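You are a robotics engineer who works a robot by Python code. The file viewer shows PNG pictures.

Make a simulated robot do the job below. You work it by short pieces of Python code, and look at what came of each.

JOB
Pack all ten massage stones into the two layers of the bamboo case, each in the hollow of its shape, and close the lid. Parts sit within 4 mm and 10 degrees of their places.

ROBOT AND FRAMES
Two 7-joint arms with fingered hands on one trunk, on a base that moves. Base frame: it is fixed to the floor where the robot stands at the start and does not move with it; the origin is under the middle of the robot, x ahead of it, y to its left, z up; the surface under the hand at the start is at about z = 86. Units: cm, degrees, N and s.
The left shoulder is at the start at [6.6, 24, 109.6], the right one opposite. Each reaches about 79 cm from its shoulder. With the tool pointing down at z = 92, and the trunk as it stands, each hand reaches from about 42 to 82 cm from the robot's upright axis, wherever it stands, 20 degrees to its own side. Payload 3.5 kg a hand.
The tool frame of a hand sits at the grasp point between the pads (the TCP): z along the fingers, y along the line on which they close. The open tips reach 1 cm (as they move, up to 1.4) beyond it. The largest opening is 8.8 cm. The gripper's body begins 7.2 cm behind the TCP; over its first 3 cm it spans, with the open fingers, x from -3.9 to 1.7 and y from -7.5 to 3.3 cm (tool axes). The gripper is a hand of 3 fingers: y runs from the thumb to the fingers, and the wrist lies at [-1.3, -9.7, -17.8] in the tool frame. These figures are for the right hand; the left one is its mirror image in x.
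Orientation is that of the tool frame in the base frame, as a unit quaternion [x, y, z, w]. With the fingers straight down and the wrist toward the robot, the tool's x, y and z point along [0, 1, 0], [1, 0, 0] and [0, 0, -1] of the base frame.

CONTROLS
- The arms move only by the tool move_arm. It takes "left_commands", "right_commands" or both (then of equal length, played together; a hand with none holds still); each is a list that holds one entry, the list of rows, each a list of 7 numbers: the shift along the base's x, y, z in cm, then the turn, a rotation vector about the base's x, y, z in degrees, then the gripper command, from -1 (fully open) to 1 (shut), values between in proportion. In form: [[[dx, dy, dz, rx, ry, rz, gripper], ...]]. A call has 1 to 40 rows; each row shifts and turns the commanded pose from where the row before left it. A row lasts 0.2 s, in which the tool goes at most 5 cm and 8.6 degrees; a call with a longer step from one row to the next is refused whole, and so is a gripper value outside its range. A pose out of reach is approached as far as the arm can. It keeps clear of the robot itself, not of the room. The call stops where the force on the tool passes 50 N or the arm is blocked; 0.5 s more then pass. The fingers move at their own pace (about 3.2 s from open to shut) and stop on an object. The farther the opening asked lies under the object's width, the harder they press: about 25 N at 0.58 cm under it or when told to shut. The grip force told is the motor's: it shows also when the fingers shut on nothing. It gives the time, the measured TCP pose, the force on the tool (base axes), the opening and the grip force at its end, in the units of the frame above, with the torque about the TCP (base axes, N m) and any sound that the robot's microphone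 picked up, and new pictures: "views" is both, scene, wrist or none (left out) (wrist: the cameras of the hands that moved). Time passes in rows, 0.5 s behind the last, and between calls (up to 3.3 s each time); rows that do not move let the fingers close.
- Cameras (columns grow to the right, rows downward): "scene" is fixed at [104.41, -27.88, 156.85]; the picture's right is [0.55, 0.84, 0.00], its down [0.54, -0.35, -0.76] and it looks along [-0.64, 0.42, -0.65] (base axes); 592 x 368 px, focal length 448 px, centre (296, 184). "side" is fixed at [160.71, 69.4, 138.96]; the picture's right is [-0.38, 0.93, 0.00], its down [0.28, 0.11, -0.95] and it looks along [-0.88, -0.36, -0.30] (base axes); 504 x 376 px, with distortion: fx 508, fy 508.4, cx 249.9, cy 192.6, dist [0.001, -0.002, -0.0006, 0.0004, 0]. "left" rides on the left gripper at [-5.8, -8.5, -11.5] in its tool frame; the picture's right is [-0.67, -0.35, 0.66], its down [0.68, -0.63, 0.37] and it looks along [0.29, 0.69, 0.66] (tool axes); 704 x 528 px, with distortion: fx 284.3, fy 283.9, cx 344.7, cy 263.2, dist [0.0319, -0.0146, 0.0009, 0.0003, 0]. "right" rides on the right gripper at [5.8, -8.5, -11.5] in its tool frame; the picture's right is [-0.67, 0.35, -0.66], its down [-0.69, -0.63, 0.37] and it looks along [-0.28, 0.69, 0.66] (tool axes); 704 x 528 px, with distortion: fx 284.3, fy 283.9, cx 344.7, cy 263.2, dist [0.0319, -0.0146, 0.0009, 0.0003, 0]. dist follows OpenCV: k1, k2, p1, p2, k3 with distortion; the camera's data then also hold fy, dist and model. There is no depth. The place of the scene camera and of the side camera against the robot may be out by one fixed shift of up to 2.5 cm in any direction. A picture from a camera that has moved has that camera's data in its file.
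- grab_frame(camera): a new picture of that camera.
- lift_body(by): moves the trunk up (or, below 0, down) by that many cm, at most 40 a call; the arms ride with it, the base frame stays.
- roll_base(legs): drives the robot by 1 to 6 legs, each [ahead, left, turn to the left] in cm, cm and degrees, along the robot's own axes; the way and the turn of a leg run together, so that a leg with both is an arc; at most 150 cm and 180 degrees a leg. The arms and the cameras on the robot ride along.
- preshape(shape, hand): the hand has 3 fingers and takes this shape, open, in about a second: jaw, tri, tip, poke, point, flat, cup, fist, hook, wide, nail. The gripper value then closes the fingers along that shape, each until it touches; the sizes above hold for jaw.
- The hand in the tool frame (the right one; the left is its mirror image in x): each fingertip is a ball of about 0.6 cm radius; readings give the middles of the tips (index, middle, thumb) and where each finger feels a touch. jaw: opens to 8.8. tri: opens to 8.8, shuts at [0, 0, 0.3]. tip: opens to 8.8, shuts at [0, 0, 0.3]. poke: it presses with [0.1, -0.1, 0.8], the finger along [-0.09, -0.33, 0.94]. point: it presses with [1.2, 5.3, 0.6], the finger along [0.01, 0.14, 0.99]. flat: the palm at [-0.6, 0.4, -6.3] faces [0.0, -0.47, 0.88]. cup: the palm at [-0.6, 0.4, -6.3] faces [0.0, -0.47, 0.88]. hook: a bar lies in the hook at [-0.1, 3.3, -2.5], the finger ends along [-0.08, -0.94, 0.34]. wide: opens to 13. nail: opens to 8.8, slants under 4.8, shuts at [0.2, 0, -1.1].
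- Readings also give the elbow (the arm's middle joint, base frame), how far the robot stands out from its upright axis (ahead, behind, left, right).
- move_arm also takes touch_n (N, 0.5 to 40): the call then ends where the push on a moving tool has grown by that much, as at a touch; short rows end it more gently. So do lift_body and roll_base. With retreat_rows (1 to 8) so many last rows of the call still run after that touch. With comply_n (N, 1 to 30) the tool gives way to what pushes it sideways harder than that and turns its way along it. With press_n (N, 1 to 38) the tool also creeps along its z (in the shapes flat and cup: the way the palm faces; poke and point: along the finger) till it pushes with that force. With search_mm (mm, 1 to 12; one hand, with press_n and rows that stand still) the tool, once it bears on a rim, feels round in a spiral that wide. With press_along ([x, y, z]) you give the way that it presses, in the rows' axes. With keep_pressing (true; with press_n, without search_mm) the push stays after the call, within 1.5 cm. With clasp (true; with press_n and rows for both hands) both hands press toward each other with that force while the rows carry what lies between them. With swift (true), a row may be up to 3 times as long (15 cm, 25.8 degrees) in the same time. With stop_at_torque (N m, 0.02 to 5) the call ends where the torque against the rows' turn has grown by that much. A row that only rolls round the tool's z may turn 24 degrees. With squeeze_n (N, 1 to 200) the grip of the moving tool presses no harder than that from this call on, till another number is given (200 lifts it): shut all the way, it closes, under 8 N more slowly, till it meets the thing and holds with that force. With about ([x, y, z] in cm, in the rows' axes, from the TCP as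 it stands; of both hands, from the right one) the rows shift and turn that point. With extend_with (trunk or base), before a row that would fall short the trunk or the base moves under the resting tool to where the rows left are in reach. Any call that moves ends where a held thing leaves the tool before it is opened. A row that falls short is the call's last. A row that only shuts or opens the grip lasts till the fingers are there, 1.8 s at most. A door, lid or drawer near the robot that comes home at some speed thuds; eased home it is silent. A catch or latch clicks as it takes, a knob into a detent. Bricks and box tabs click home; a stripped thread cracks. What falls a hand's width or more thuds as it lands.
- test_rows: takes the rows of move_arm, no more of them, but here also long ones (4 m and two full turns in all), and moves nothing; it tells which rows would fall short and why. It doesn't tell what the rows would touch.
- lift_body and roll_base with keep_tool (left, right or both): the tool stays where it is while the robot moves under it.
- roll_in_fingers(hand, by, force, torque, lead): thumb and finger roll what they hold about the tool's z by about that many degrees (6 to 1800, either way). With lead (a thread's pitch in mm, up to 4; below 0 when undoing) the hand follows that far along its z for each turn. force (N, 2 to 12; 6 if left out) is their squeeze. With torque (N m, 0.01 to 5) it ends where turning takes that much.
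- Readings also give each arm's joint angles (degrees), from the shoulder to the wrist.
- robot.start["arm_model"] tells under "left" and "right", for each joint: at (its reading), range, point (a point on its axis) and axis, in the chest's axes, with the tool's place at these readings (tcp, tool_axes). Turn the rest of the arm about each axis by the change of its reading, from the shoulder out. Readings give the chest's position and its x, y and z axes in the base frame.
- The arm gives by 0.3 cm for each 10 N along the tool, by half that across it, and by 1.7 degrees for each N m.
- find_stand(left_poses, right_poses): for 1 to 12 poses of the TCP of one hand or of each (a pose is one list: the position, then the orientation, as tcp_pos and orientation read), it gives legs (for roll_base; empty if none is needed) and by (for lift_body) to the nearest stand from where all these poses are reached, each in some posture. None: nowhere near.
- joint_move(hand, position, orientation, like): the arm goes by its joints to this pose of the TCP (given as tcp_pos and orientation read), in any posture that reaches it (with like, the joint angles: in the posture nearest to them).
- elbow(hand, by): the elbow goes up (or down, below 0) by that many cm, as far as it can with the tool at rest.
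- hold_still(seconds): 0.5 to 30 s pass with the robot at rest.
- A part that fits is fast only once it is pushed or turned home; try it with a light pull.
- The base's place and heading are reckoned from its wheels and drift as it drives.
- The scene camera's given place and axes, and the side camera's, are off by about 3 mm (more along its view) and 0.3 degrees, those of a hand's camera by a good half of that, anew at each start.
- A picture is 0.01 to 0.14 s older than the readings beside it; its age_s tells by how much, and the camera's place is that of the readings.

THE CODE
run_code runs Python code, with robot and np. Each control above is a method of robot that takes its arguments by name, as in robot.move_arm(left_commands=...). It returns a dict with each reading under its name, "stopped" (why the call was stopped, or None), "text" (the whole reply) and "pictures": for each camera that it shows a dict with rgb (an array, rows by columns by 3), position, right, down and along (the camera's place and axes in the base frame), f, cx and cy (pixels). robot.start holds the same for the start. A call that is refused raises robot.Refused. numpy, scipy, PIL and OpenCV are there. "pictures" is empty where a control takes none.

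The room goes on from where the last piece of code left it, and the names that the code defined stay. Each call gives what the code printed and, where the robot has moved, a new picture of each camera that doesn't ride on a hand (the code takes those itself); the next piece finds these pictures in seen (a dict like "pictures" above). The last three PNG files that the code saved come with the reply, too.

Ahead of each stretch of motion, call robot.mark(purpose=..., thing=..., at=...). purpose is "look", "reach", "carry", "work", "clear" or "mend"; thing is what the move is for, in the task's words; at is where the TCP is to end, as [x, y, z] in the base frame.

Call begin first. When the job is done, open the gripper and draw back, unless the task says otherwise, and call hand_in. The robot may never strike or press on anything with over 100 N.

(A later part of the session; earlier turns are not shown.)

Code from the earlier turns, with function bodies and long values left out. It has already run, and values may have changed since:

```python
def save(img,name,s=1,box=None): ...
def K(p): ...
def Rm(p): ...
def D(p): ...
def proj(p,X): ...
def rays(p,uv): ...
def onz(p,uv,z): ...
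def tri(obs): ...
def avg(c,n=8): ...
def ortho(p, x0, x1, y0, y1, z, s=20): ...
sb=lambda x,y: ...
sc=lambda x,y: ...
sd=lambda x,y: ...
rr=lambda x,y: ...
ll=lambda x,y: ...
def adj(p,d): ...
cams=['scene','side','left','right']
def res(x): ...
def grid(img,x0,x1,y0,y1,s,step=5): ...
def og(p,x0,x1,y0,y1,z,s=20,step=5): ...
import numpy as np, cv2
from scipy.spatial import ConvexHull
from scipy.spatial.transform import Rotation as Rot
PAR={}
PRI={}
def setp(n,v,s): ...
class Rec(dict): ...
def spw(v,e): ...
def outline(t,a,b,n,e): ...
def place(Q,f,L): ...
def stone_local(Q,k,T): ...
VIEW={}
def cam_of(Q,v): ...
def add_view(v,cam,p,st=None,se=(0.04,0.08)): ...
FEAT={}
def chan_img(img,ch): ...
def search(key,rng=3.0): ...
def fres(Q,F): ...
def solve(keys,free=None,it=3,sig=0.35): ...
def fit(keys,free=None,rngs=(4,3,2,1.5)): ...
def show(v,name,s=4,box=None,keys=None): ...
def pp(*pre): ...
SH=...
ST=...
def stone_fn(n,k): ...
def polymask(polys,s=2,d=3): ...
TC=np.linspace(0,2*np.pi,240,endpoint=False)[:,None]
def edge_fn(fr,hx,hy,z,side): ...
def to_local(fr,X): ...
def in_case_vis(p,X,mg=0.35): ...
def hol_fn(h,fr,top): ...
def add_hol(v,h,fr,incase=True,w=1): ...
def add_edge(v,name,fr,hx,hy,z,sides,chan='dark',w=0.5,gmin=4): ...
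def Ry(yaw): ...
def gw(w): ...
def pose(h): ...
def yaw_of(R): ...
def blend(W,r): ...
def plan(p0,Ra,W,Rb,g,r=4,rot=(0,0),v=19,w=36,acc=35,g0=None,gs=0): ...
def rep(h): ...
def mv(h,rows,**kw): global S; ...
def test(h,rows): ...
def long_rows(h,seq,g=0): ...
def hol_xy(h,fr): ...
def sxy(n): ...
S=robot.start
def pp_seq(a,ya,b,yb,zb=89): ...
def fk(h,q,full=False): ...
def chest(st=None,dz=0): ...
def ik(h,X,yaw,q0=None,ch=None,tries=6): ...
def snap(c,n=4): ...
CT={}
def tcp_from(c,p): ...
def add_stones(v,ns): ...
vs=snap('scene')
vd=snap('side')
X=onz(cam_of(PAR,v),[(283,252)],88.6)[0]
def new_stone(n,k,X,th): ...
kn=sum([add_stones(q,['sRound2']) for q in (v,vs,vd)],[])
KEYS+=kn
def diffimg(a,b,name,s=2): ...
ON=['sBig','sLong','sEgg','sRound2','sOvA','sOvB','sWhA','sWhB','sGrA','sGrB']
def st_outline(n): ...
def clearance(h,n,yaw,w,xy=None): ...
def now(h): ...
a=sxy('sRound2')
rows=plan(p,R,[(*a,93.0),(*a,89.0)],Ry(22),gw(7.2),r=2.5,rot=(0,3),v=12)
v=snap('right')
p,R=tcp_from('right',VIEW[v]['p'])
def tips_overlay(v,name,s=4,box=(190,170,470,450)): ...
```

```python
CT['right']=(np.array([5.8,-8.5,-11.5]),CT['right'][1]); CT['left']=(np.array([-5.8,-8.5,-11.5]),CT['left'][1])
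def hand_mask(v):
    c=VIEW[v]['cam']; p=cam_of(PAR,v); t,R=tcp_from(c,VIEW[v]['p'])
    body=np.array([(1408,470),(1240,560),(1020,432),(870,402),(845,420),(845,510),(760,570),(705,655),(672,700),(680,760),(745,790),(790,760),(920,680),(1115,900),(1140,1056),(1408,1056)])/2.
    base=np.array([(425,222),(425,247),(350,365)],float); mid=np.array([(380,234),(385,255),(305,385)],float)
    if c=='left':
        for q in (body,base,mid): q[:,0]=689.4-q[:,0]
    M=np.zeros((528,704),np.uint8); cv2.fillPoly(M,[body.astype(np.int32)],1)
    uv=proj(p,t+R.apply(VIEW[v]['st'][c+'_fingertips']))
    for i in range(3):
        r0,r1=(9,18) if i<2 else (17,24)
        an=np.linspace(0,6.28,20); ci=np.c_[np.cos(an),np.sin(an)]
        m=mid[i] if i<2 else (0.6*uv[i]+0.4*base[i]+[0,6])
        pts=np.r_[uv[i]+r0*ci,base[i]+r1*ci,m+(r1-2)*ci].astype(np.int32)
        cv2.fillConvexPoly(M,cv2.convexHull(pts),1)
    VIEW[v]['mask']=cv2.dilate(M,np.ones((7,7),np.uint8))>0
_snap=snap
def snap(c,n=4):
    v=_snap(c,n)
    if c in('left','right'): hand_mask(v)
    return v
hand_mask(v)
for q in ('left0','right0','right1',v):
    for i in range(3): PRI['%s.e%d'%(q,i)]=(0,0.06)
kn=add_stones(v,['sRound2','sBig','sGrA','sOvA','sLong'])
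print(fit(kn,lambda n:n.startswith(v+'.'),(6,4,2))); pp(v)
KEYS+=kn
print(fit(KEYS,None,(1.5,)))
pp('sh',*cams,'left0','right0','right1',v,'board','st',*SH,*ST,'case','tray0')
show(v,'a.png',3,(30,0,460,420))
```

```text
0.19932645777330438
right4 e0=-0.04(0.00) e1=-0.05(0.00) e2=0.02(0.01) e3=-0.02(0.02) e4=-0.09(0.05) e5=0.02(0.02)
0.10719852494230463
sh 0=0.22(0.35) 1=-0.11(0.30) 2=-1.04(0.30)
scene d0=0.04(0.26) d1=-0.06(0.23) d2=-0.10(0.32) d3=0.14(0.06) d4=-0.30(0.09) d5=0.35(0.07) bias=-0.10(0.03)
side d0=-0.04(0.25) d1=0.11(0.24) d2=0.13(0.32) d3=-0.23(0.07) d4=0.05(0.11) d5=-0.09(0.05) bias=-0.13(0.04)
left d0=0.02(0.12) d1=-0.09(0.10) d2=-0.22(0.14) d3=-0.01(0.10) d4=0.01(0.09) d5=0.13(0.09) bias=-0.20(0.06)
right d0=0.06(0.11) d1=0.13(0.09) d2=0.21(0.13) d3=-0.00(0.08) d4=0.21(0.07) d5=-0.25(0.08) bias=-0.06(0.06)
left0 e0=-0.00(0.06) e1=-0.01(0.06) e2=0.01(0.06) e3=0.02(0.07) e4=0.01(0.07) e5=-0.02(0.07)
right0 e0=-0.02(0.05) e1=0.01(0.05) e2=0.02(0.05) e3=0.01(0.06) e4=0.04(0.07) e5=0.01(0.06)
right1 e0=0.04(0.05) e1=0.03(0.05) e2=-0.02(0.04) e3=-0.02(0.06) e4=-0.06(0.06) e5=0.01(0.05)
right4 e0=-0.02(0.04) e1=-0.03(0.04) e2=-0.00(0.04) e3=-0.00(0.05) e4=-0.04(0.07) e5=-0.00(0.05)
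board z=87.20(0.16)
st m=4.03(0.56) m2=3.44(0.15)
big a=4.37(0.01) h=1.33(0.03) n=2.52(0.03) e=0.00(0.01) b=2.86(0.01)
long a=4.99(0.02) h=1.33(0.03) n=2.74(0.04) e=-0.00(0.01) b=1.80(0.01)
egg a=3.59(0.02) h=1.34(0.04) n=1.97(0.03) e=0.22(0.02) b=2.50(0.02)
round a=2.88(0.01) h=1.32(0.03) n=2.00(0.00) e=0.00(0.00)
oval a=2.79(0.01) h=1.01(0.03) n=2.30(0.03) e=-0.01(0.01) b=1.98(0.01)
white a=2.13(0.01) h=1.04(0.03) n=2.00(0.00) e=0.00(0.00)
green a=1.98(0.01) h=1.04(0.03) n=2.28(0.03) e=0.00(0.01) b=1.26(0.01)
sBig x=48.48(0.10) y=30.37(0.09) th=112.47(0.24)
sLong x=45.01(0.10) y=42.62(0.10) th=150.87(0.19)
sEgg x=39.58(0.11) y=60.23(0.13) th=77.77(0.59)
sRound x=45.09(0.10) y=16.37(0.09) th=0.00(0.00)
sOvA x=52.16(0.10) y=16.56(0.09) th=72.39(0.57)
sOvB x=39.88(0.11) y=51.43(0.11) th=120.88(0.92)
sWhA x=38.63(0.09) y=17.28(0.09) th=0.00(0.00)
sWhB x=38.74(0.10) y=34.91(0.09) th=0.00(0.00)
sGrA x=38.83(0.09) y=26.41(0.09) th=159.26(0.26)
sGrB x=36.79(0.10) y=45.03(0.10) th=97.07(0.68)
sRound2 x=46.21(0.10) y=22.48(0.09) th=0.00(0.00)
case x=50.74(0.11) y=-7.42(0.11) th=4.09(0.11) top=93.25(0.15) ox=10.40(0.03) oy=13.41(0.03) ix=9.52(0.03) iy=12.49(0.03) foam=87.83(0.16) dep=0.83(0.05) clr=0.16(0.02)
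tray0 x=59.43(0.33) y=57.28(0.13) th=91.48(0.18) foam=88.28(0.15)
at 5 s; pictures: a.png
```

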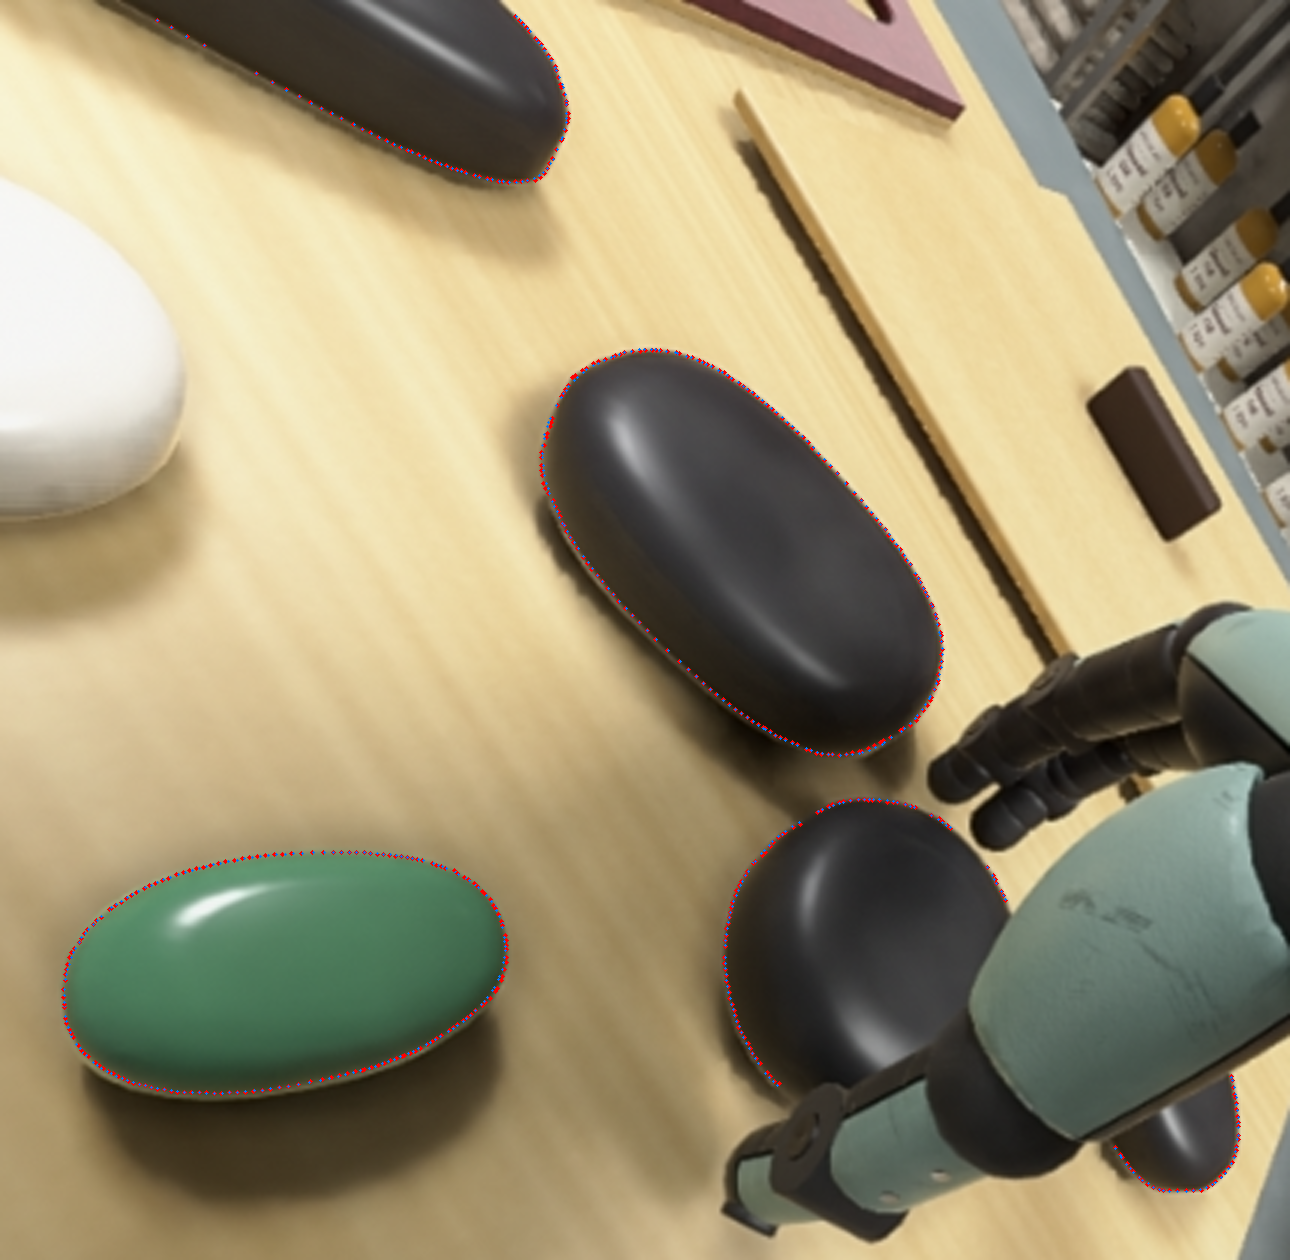

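```python
setp('tip.r',0.53,0.05)
def add_tips(v,which=(0,1)):
    c=VIEW[v]['cam']; v2='T'+v; add_view(v2,c,VIEW[v]['p'],VIEW[v]['st'],(0,0)); t,R=tcp_from(c,VIEW[v]['p']); o=[]
    for i in which:
        tp=np.array(VIEW[v]['st'][c+'_fingertips'][i])
        for j in range(3): setp('%s.t%d%d'%(v2,i,j),0,0.04)
        def fn(Q,T,tp=tp,i=i):
            d=np.c_[np.cos(T[:,0])*np.cos(T[:,1]),np.sin(T[:,0])*np.cos(T[:,1]),np.sin(T[:,1])]
            return t+R.apply(tp+[Q['%s.t%d%d'%(v2,i,j)] for j in range(3)])+Q['tip.r']*d
        ld=np.array([0.8 if c=='right' else -0.8,-0.6])
        FEAT[(v2,i)]=dict(view=v2,fn=fn,kind='sil',chan='dark',gmin=10,vis=lambda p,T,X,uv,N,ld=ld:N@ld<-0.1); o.append((v2,i))
    return o
kt=add_tips('right1')+add_tips('right4')+add_tips('left0')+add_tips('right0')
print(fit(kt,lambda n:n.startswith('T'),(3,2)))
KEYS+=kt
print(fit(KEYS,None,(1.5,)))
pp('tip','Tright1','Tright4','Tright0','Tleft0',*cams,'left0','right0','right1',v,'board','sRound2','case')
print(now('right')[0])
show('Tright1','a.png',12,(325,225,395,295));show('Tleft0','b.png',12,(295,225,365,295))
```

```text
0.14715617798739788
0.10219581599090151
tip r=0.56(0.01)
Tright1 e0=0.00(0.00) e1=0.00(0.00) e2=0.00(0.00) e3=0.00(0.00) e4=0.00(0.00) e5=0.00(0.00) t00=0.02(0.02) t01=-0.04(0.03) t02=0.05(0.03) t10=0.01(0.02) t11=-0.02(0.03) t12=0.02(0.03)
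Tright4 e0=0.00(0.00) e1=0.00(0.00) e2=0.00(0.00) e3=0.00(0.00) e4=0.00(0.00) e5=0.00(0.00) t00=-0.02(0.02) t01=0.01(0.03) t02=-0.02(0.03) t10=-0.00(0.02) t11=0.02(0.03) t12=-0.02(0.03)
Tright0 e0=0.00(0.00) e1=0.00(0.00) e2=0.00(0.00) e3=0.00(0.00) e4=0.00(0.00) e5=0.00(0.00) t00=-0.01(0.02) t01=0.02(0.03) t02=-0.02(0.03) t10=0.00(0.02) t11=0.02(0.03) t12=-0.02(0.03)
Tleft0 e0=0.00(0.00) e1=0.00(0.00) e2=0.00(0.00) e3=0.00(0.00) e4=0.00(0.00) e5=0.00(0.00) t00=-0.00(0.03) t01=-0.03(0.03) t02=0.03(0.03) t10=0.02(0.03) t11=0.02(0.03) t12=-0.04(0.04)
scene d0=0.06(0.25) d1=-0.08(0.23) d2=-0.05(0.31) d3=0.15(0.06) d4=-0.27(0.09) d5=0.37(0.06) bias=-0.09(0.03)
side d0=-0.08(0.25) d1=0.11(0.24) d2=0.14(0.31) d3=-0.23(0.07) d4=0.08(0.11) d5=-0.08(0.05) bias=-0.13(0.04)
left d0=0.15(0.05) d1=-0.14(0.04) d2=-0.13(0.11) d3=0.00(0.10) d4=0.04(0.09) d5=0.16(0.09) bias=-0.19(0.06)
right d0=-0.00(0.03) d1=0.22(0.03) d2=0.30(0.10) d3=-0.03(0.08) d4=0.22(0.07) d5=-0.23(0.07) bias=-0.05(0.06)
left0 e0=-0.02(0.05) e1=0.01(0.05) e2=0.00(0.05) e3=0.03(0.07) e4=0.01(0.07) e5=-0.02(0.07)
right0 e0=-0.00(0.05) e1=0.01(0.05) e2=0.01(0.05) e3=0.01(0.06) e4=0.03(0.07) e5=0.01(0.05)
right1 e0=0.03(0.04) e1=0.02(0.05) e2=-0.02(0.04) e3=-0.02(0.06) e4=-0.06(0.06) e5=0.01(0.05)
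right4 e0=-0.01(0.04) e1=-0.04(0.04) e2=0.00(0.04) e3=-0.00(0.05) e4=-0.03(0.07) e5=-0.00(0.05)
board z=87.09(0.10)
sRound2 x=46.22(0.09) y=22.42(0.04) th=0.00(0.00)
case x=50.72(0.10) y=-7.47(0.07) th=4.06(0.10) top=93.13(0.09) ox=10.40(0.03) oy=13.41(0.03) ix=9.52(0.02) iy=12.47(0.03) foam=87.72(0.10) dep=0.85(0.05) clr=0.17(0.02)
[46.07 22.64 89.15]
at 5 s; pictures: a.png, b.png
```

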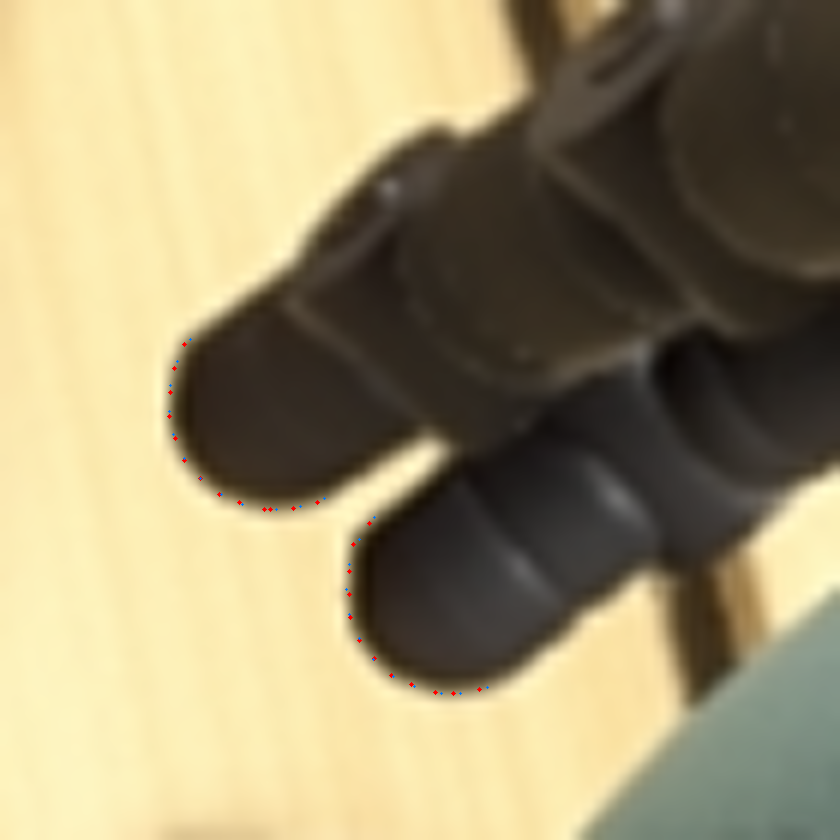

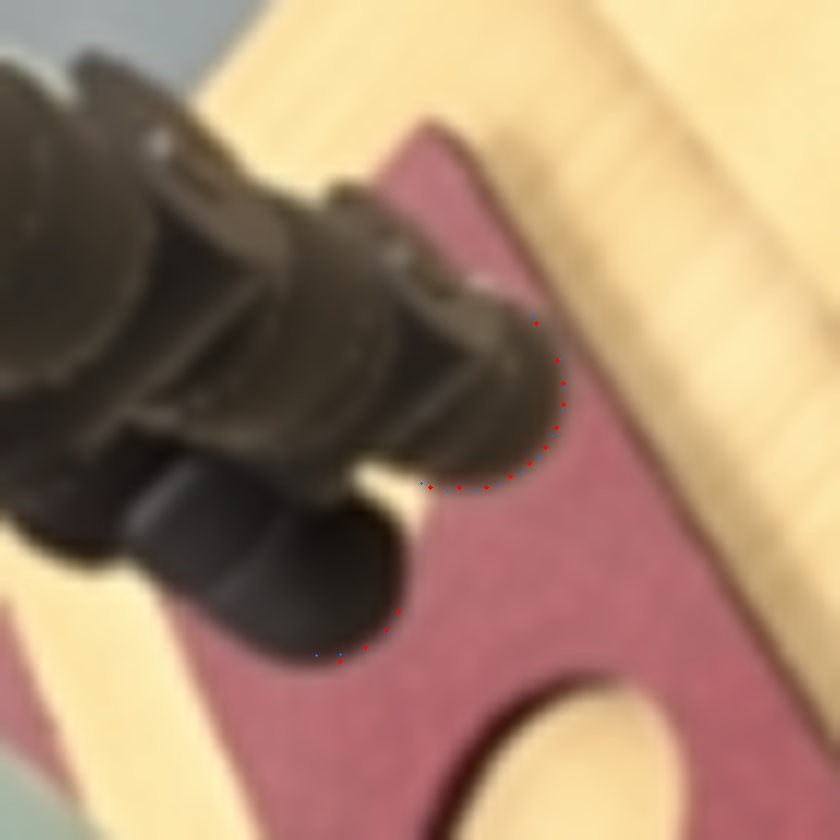

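```python
mv('right',[[0.05,-0.05,-0.22,0,0,0,gw(6.6)],[0,0,0,0,0,0,1]],squeeze_n=12)
v=snap('right'); p,R=tcp_from('right',VIEW[v]['p']); print(p,yaw_of(R))
tips_overlay(v,'b.png')
```

```text
right t=7.3 pos [46.2  22.48 88.98] ypr [21.92 -0.38 -0.16] F [0.6, 0.3, 0.2] T [-0.01, 0.0, 0.01] w 5.11 grip 11.7 stop None
   tips [[0.47, 3.11, 0.32], [-0.91, 3.06, 0.28], [-0.01, -3.33, 0.3]] q [115.8, 3.2, -91.8, 76.6, -136.9, 75.6, -113.8] {'right_touch': [[0.41, 2.7, 0.37], [-0.91, 2.64, 0.2], [-0.03, -2.97, 0.32]], "right joints allow a turn about the tool's z of": [10.0, -40.0]}
[46.15 22.4  88.96] [21.95 -0.31 -0.11]
at 7 s; pictures: scene, side, b.png
```

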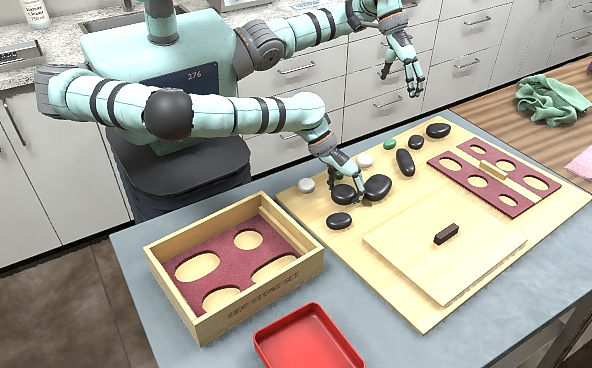

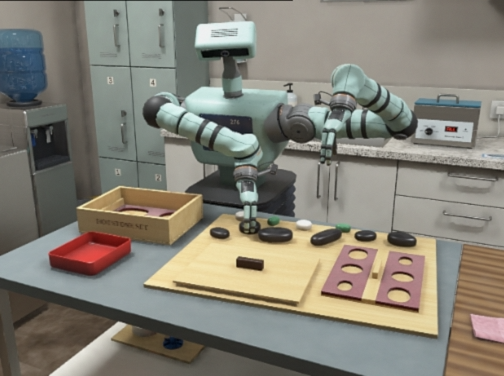

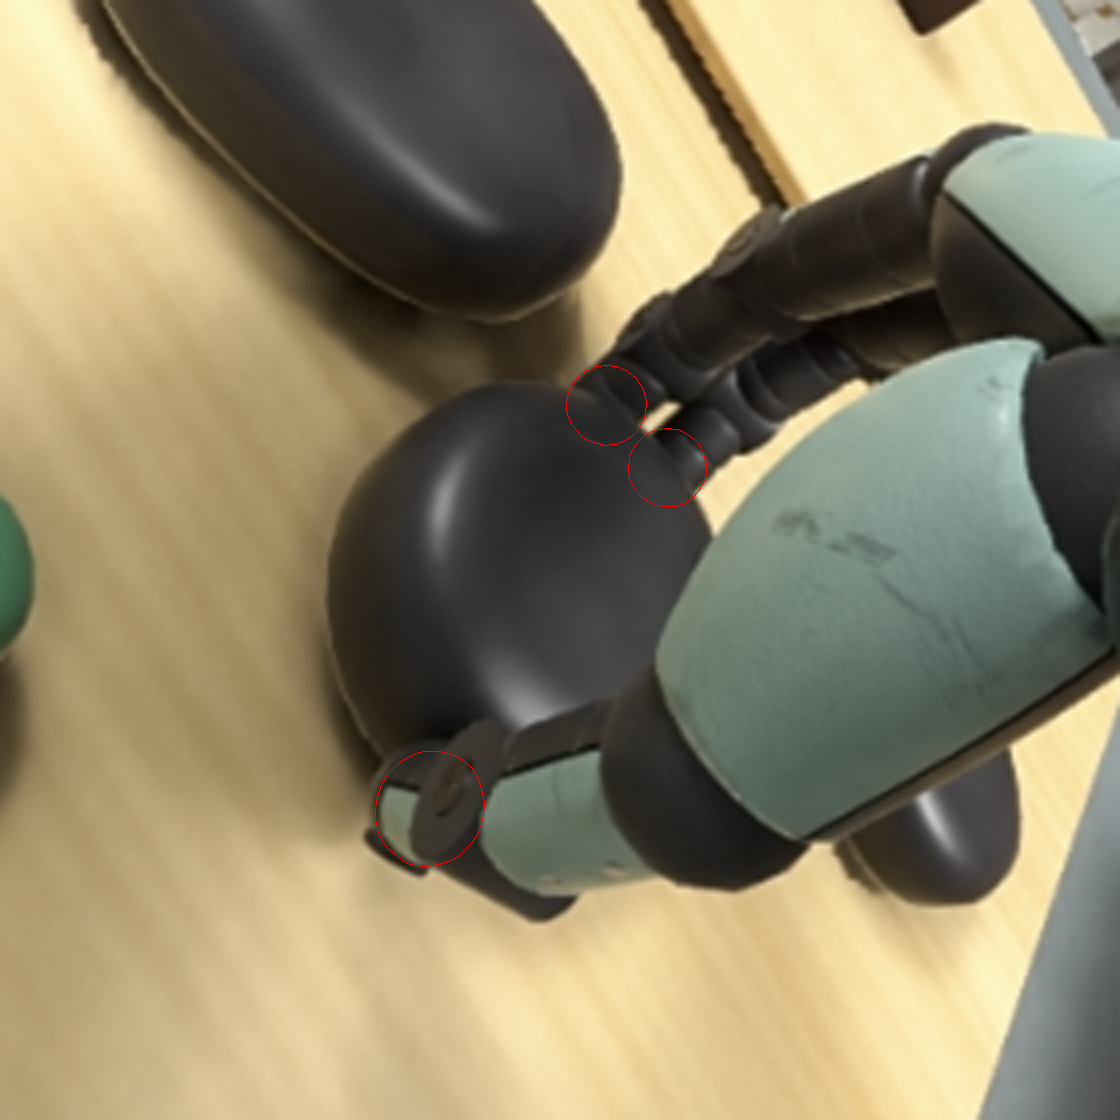

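```python
def held_fn(n,k):
    def fn(Q,T):
        L=stone_local(Q,k,T)
        return Rot.from_euler('ZYX',[Q[n+'.th'],Q[n+'.p'],Q[n+'.r']],degrees=True).apply(L)+[Q[n+'.x'],Q[n+'.y'],Q[n+'.z']]
    return fn
def add_held(n,k,X,th,views,sz=0.12,st=1.5):
    for q,val,s_ in [('x',X[0],.4),('y',X[1],.4),('z',X[2],sz),('th',th,8 if SH[k][1] else 0),('p',0,st),('r',0,st)]: setp(n+'.'+q,val,s_)
    o=[]
    for v in views:
        FEAT[(v,n)]=dict(view=v,fn=held_fn(n,k),kind='sil',chan={'white':'white','green':'green'}.get(k,'dark'),gmin=5); o.append((v,n))
    return o
zg=p[2]
b=hol_xy('hRound','case'); off=np.array([-0.1,-0.1,0])
tb=b-Ry(45).apply(off)[:2]
robot.mark(purpose='carry',thing='round black massage stone',at=[float(tb[0]),float(tb[1]),88.8])
rows=plan(p,R,[(*p[:2],97.5),(*tb,97.5),(*tb,90.4)],Ry(45),1,r=[(7,9),(4,3.5)],rot=(3,6))
test('right',rows)
mv('right',rows)
v=snap('right'); vs=snap('scene'); p,R=tcp_from('right',VIEW[v]['p']); print(p,yaw_of(R),tb)
save(VIEW[v]['p']['rgb'],'a.png',2); save(VIEW[vs]['p']['rgb'],'b.png',7,(130,150,340,330))
```

```text
every row is in reach
right fingertips at the last pose, as now bent (base frame): [[47.4, 0.8, 90.1], [48.4, -0.2, 90.1], [43.2, -4.1, 90.0]]
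right t=10.2 pos [45.62 -1.75 90.3 ] ypr [44.97  0.09  0.21] F [0.2, 0.2, -1.4] T [0.01, 0.03, 0.03] w 5.07 grip 12.0 stop None
   tips [[0.47, 3.11, 0.32], [-1.01, 3.11, 0.27], [-0.01, -3.33, 0.3]] q [102.6, 54.5, -90.0, 122.6, -136.3, 58.0, -135.4] {'right_touch': [[0.45, 2.82, 0.31], [-0.87, 2.6, 0.25], [-0.08, -2.91, 0.39]], "right joints allow a turn about the tool's z of": [350.0, -20.0]}
[45.63 -1.84 90.38] [45.    0.13  0.04] [45.57 -1.84]
at 10 s; pictures: scene, side, a.png, b.png
```

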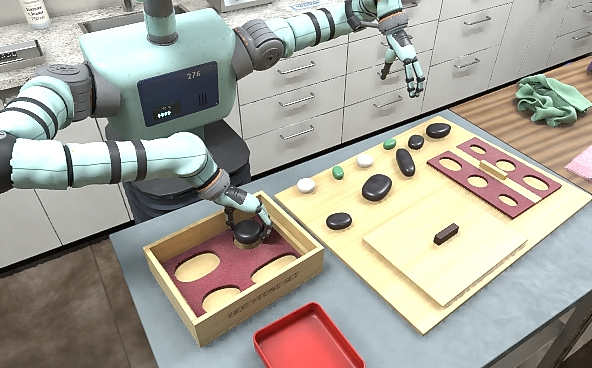

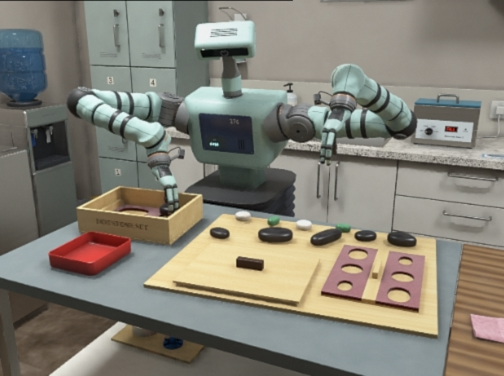

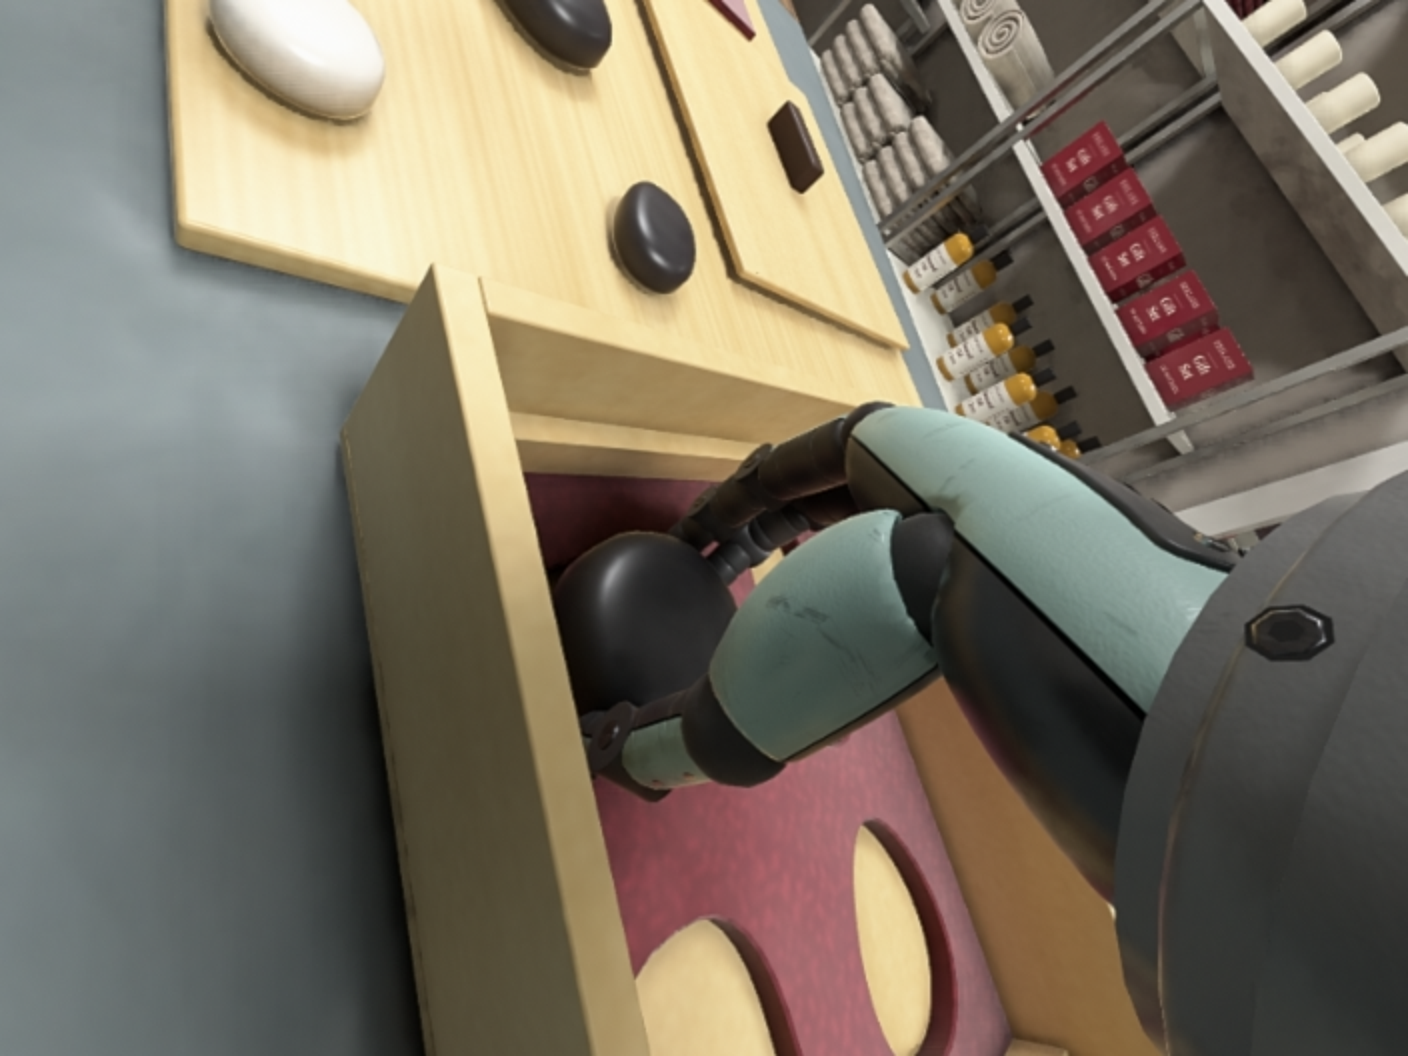

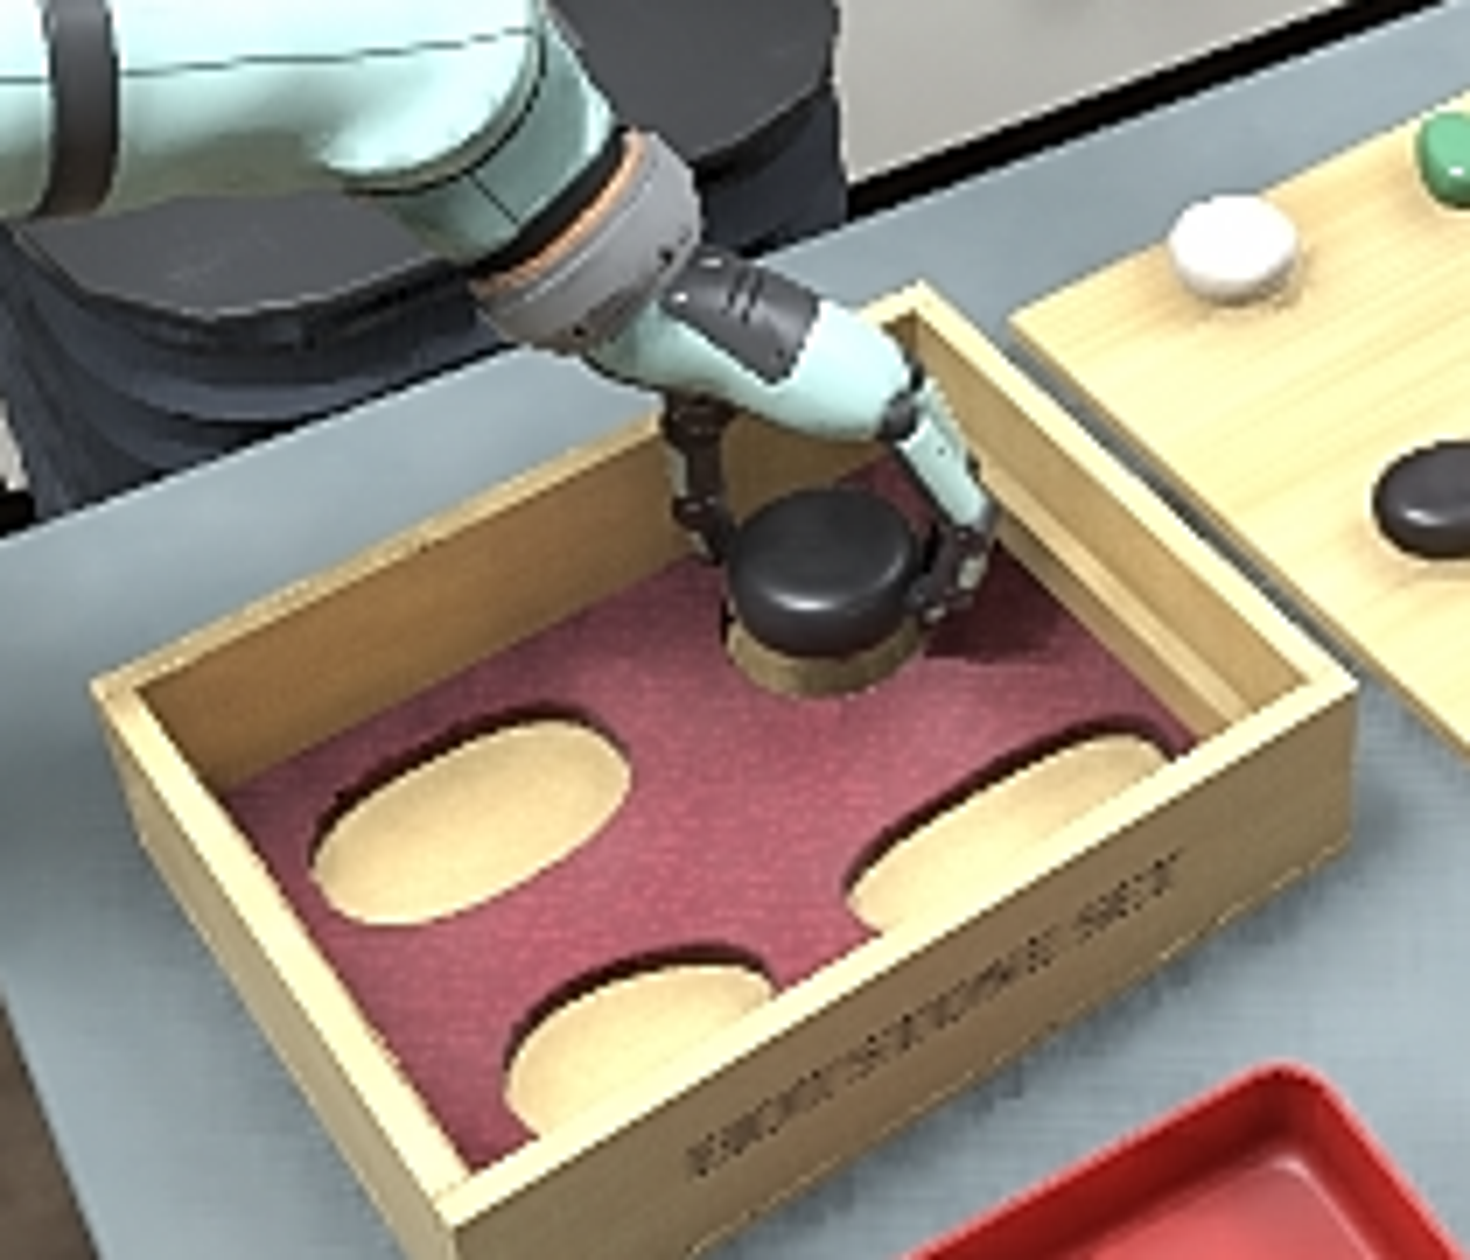

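```python
kn=add_stones(v,['sOvA','sWhA','sBig'])+add_hol(v,'hEgg','case')+add_hol(v,'hBig','case')+add_edge(v,'caseO','case','case.ox','case.oy','case.top',['-x'])+add_edge(v,'caseI','case','case.ix','case.iy','case.top',['-x'])
print(fit(kn,lambda n:n.startswith(v+'.'),(5,3,2))); pp(v)
KEYS+=kn
print(fit(KEYS,None,(1.5,)))
pp(v,'right','board','case')
def held_fit(n,k,X,th,views,vis=True):
    kh=add_held(n,k,X,th,views)
    if vis:
        for q in kh: FEAT[q]['vis']=lambda p,T,X,uv,N:in_case_vis(p,X,0.2)|(X[:,2]>PAR['case.top'])
    r=fit(kh,lambda q:q.startswith(n+'.'),(4,3,2,1.5)); print('held med',r,[(q[0],0 if FEAT[q]['m'] is None else len(FEAT[q]['m'][0])) for q in kh]); pp(n)
    return np.array([PAR[n+'.'+q] for q in 'xyz']),PAR[n+'.th']
X0=p+R.apply(off); X0[2]=PAR['board.z']+PAR['round.h']+p[2]-zg
X,th=held_fit('H1','round',X0,0,[v,vs]); print(X0,X,hol_xy('hRound','case'),R.inv().apply(X-p))
show(v,'a.png',3,(90,0,520,528)); show(vs,'b.png',14,(215,200,290,265))
```

```text
0.16602489026185366
right6 e0=-0.11(0.01) e1=0.12(0.01) e2=-0.04(0.01) e3=0.00(0.02) e4=-0.02(0.02) e5=-0.07(0.02)
0.10629724846563757
right6 e0=-0.05(0.03) e1=0.03(0.03) e2=-0.03(0.03) e3=0.01(0.05) e4=0.02(0.06) e5=-0.03(0.05)
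right d0=0.00(0.03) d1=0.23(0.03) d2=0.40(0.09) d3=0.02(0.07) d4=0.21(0.06) d5=-0.27(0.06) bias=-0.09(0.04)
board z=87.01(0.08)
case x=50.88(0.08) y=-7.52(0.05) th=4.14(0.09) top=93.07(0.07) ox=10.40(0.02) oy=13.41(0.03) ix=9.53(0.02) iy=12.49(0.02) foam=87.71(0.07) dep=0.93(0.02) clr=0.17(0.01)
held med 0.1229977936403425 [('right6', 26), ('scene7', 36)]
H1 x=45.78(0.02) y=-2.02(0.01) z=89.75(0.02) th=0.00(0.00) p=-0.21(0.92) r=-1.35(0.92)
[45.63 -1.98 89.75] [45.78 -2.02 89.75] [45.71 -2.03] [-0.23 -0.02  0.63]
at 10 s; pictures: a.png, b.png
```

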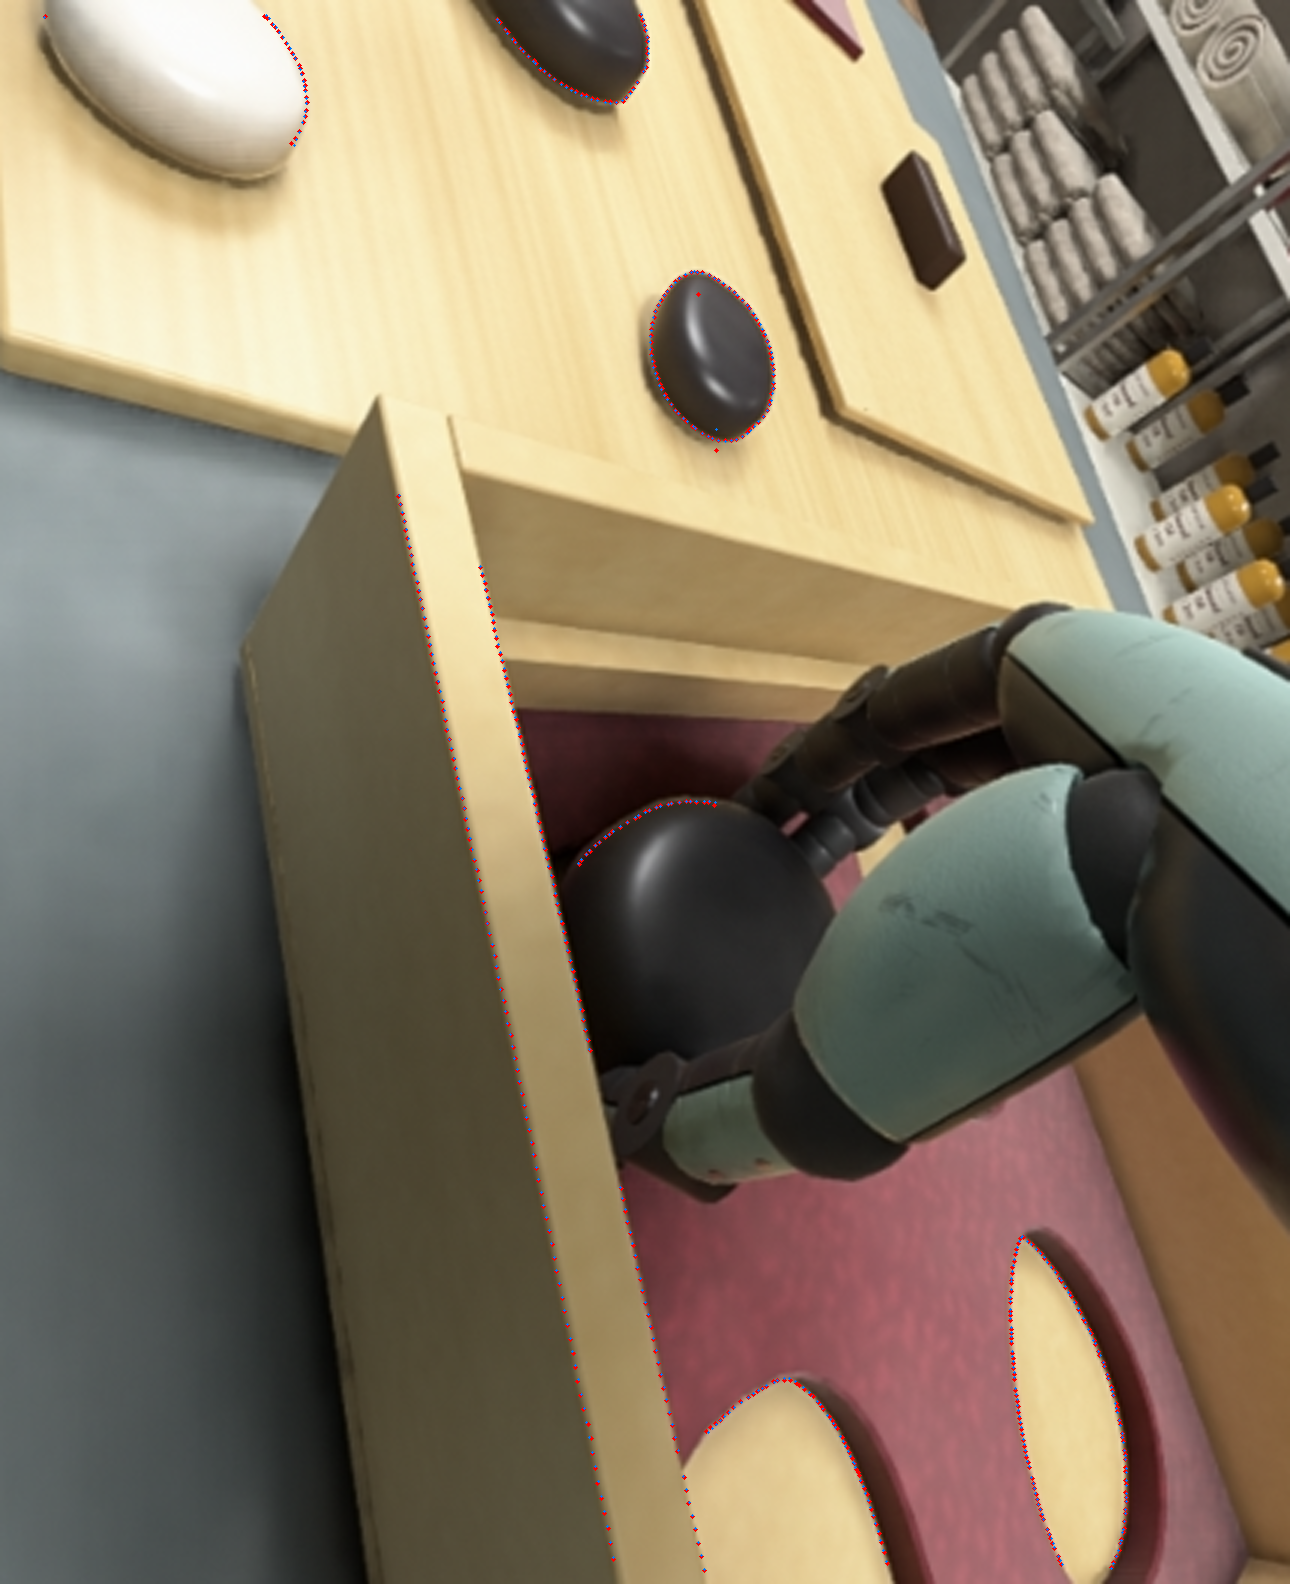

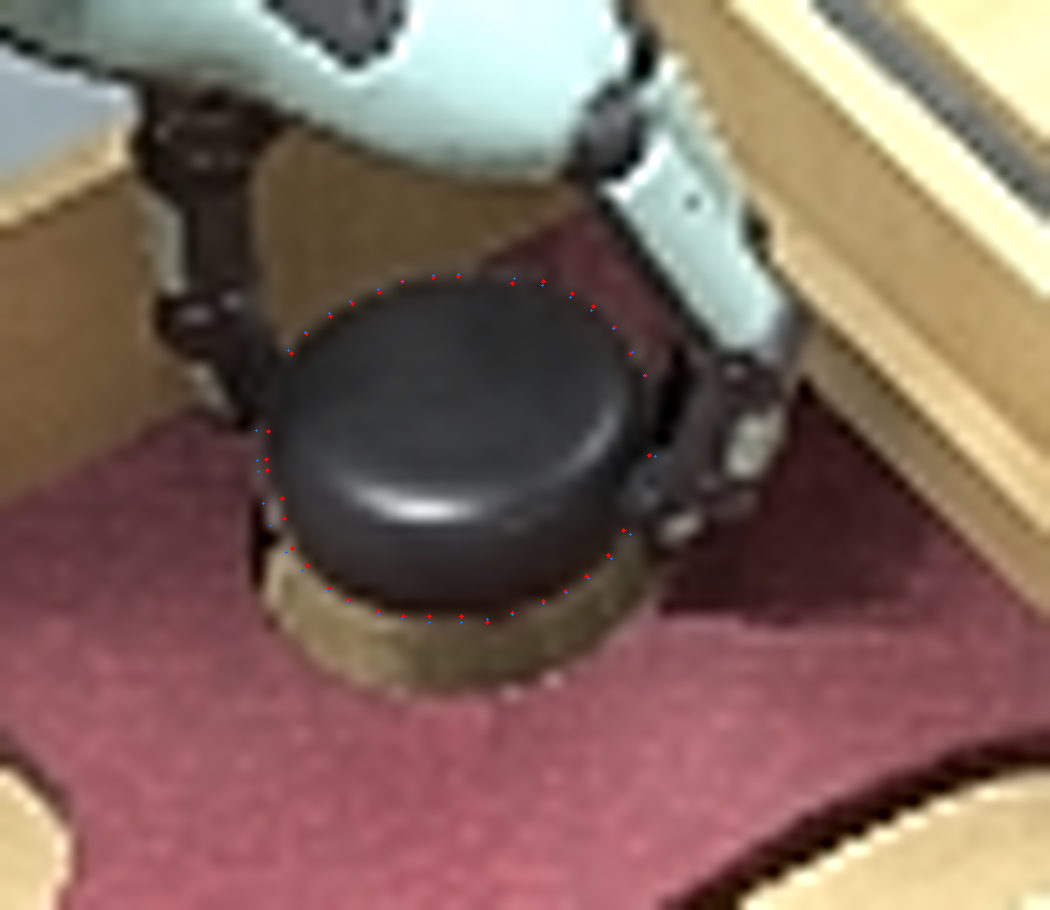

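```python
d=hol_xy('hRound','case')-X[:2]
mv('right',[[d[0],d[1],-.5,0,0,0,1],[0,0,-.5,0,0,0,1],[0,0,-.4,0,0,0,1],[0,0,-.2,0,0,0,1],[0,0,-.12,0,0,0,1]],touch_n=5)
v=snap('right'); vs=snap('scene'); p1,R=tcp_from('right',VIEW[v]['p']); print(p1,yaw_of(R))
X1,th=held_fit('H2','round',X+p1-p,0,[v,vs])
show(vs,'b.png',14,(215,200,290,265))
```

```text
right t=11.7 pos [45.38 -1.84 88.7 ] ypr [44.97 -0.06  0.15] F [0.3, -0.5, 0.6] T [0.02, -0.05, 0.0] w 5.07 grip 11.6 stop None
   tips [[0.47, 3.11, 0.32], [-1.01, 3.11, 0.27], [-0.01, -3.33, 0.3]] q [100.7, 53.7, -90.7, 122.5, -139.6, 57.6, -133.8] {'right_touch': [[0.41, 2.67, 0.3], [-0.92, 2.9, 0.58], [-0.06, -2.88, 0.29]], "right joints allow a turn about the tool's z of": [350.0, -20.0]}
[45.49 -1.76 88.81] [44.98  0.05  0.09]
held med 0.21056585352826165 [('right8', 12), ('scene9', 36)]
H2 x=45.60(0.03) y=-1.98(0.01) z=88.14(0.03) th=0.00(0.00) p=1.97(1.00) r=0.82(1.23)
at 12 s; pictures: scene, side, b.png
```

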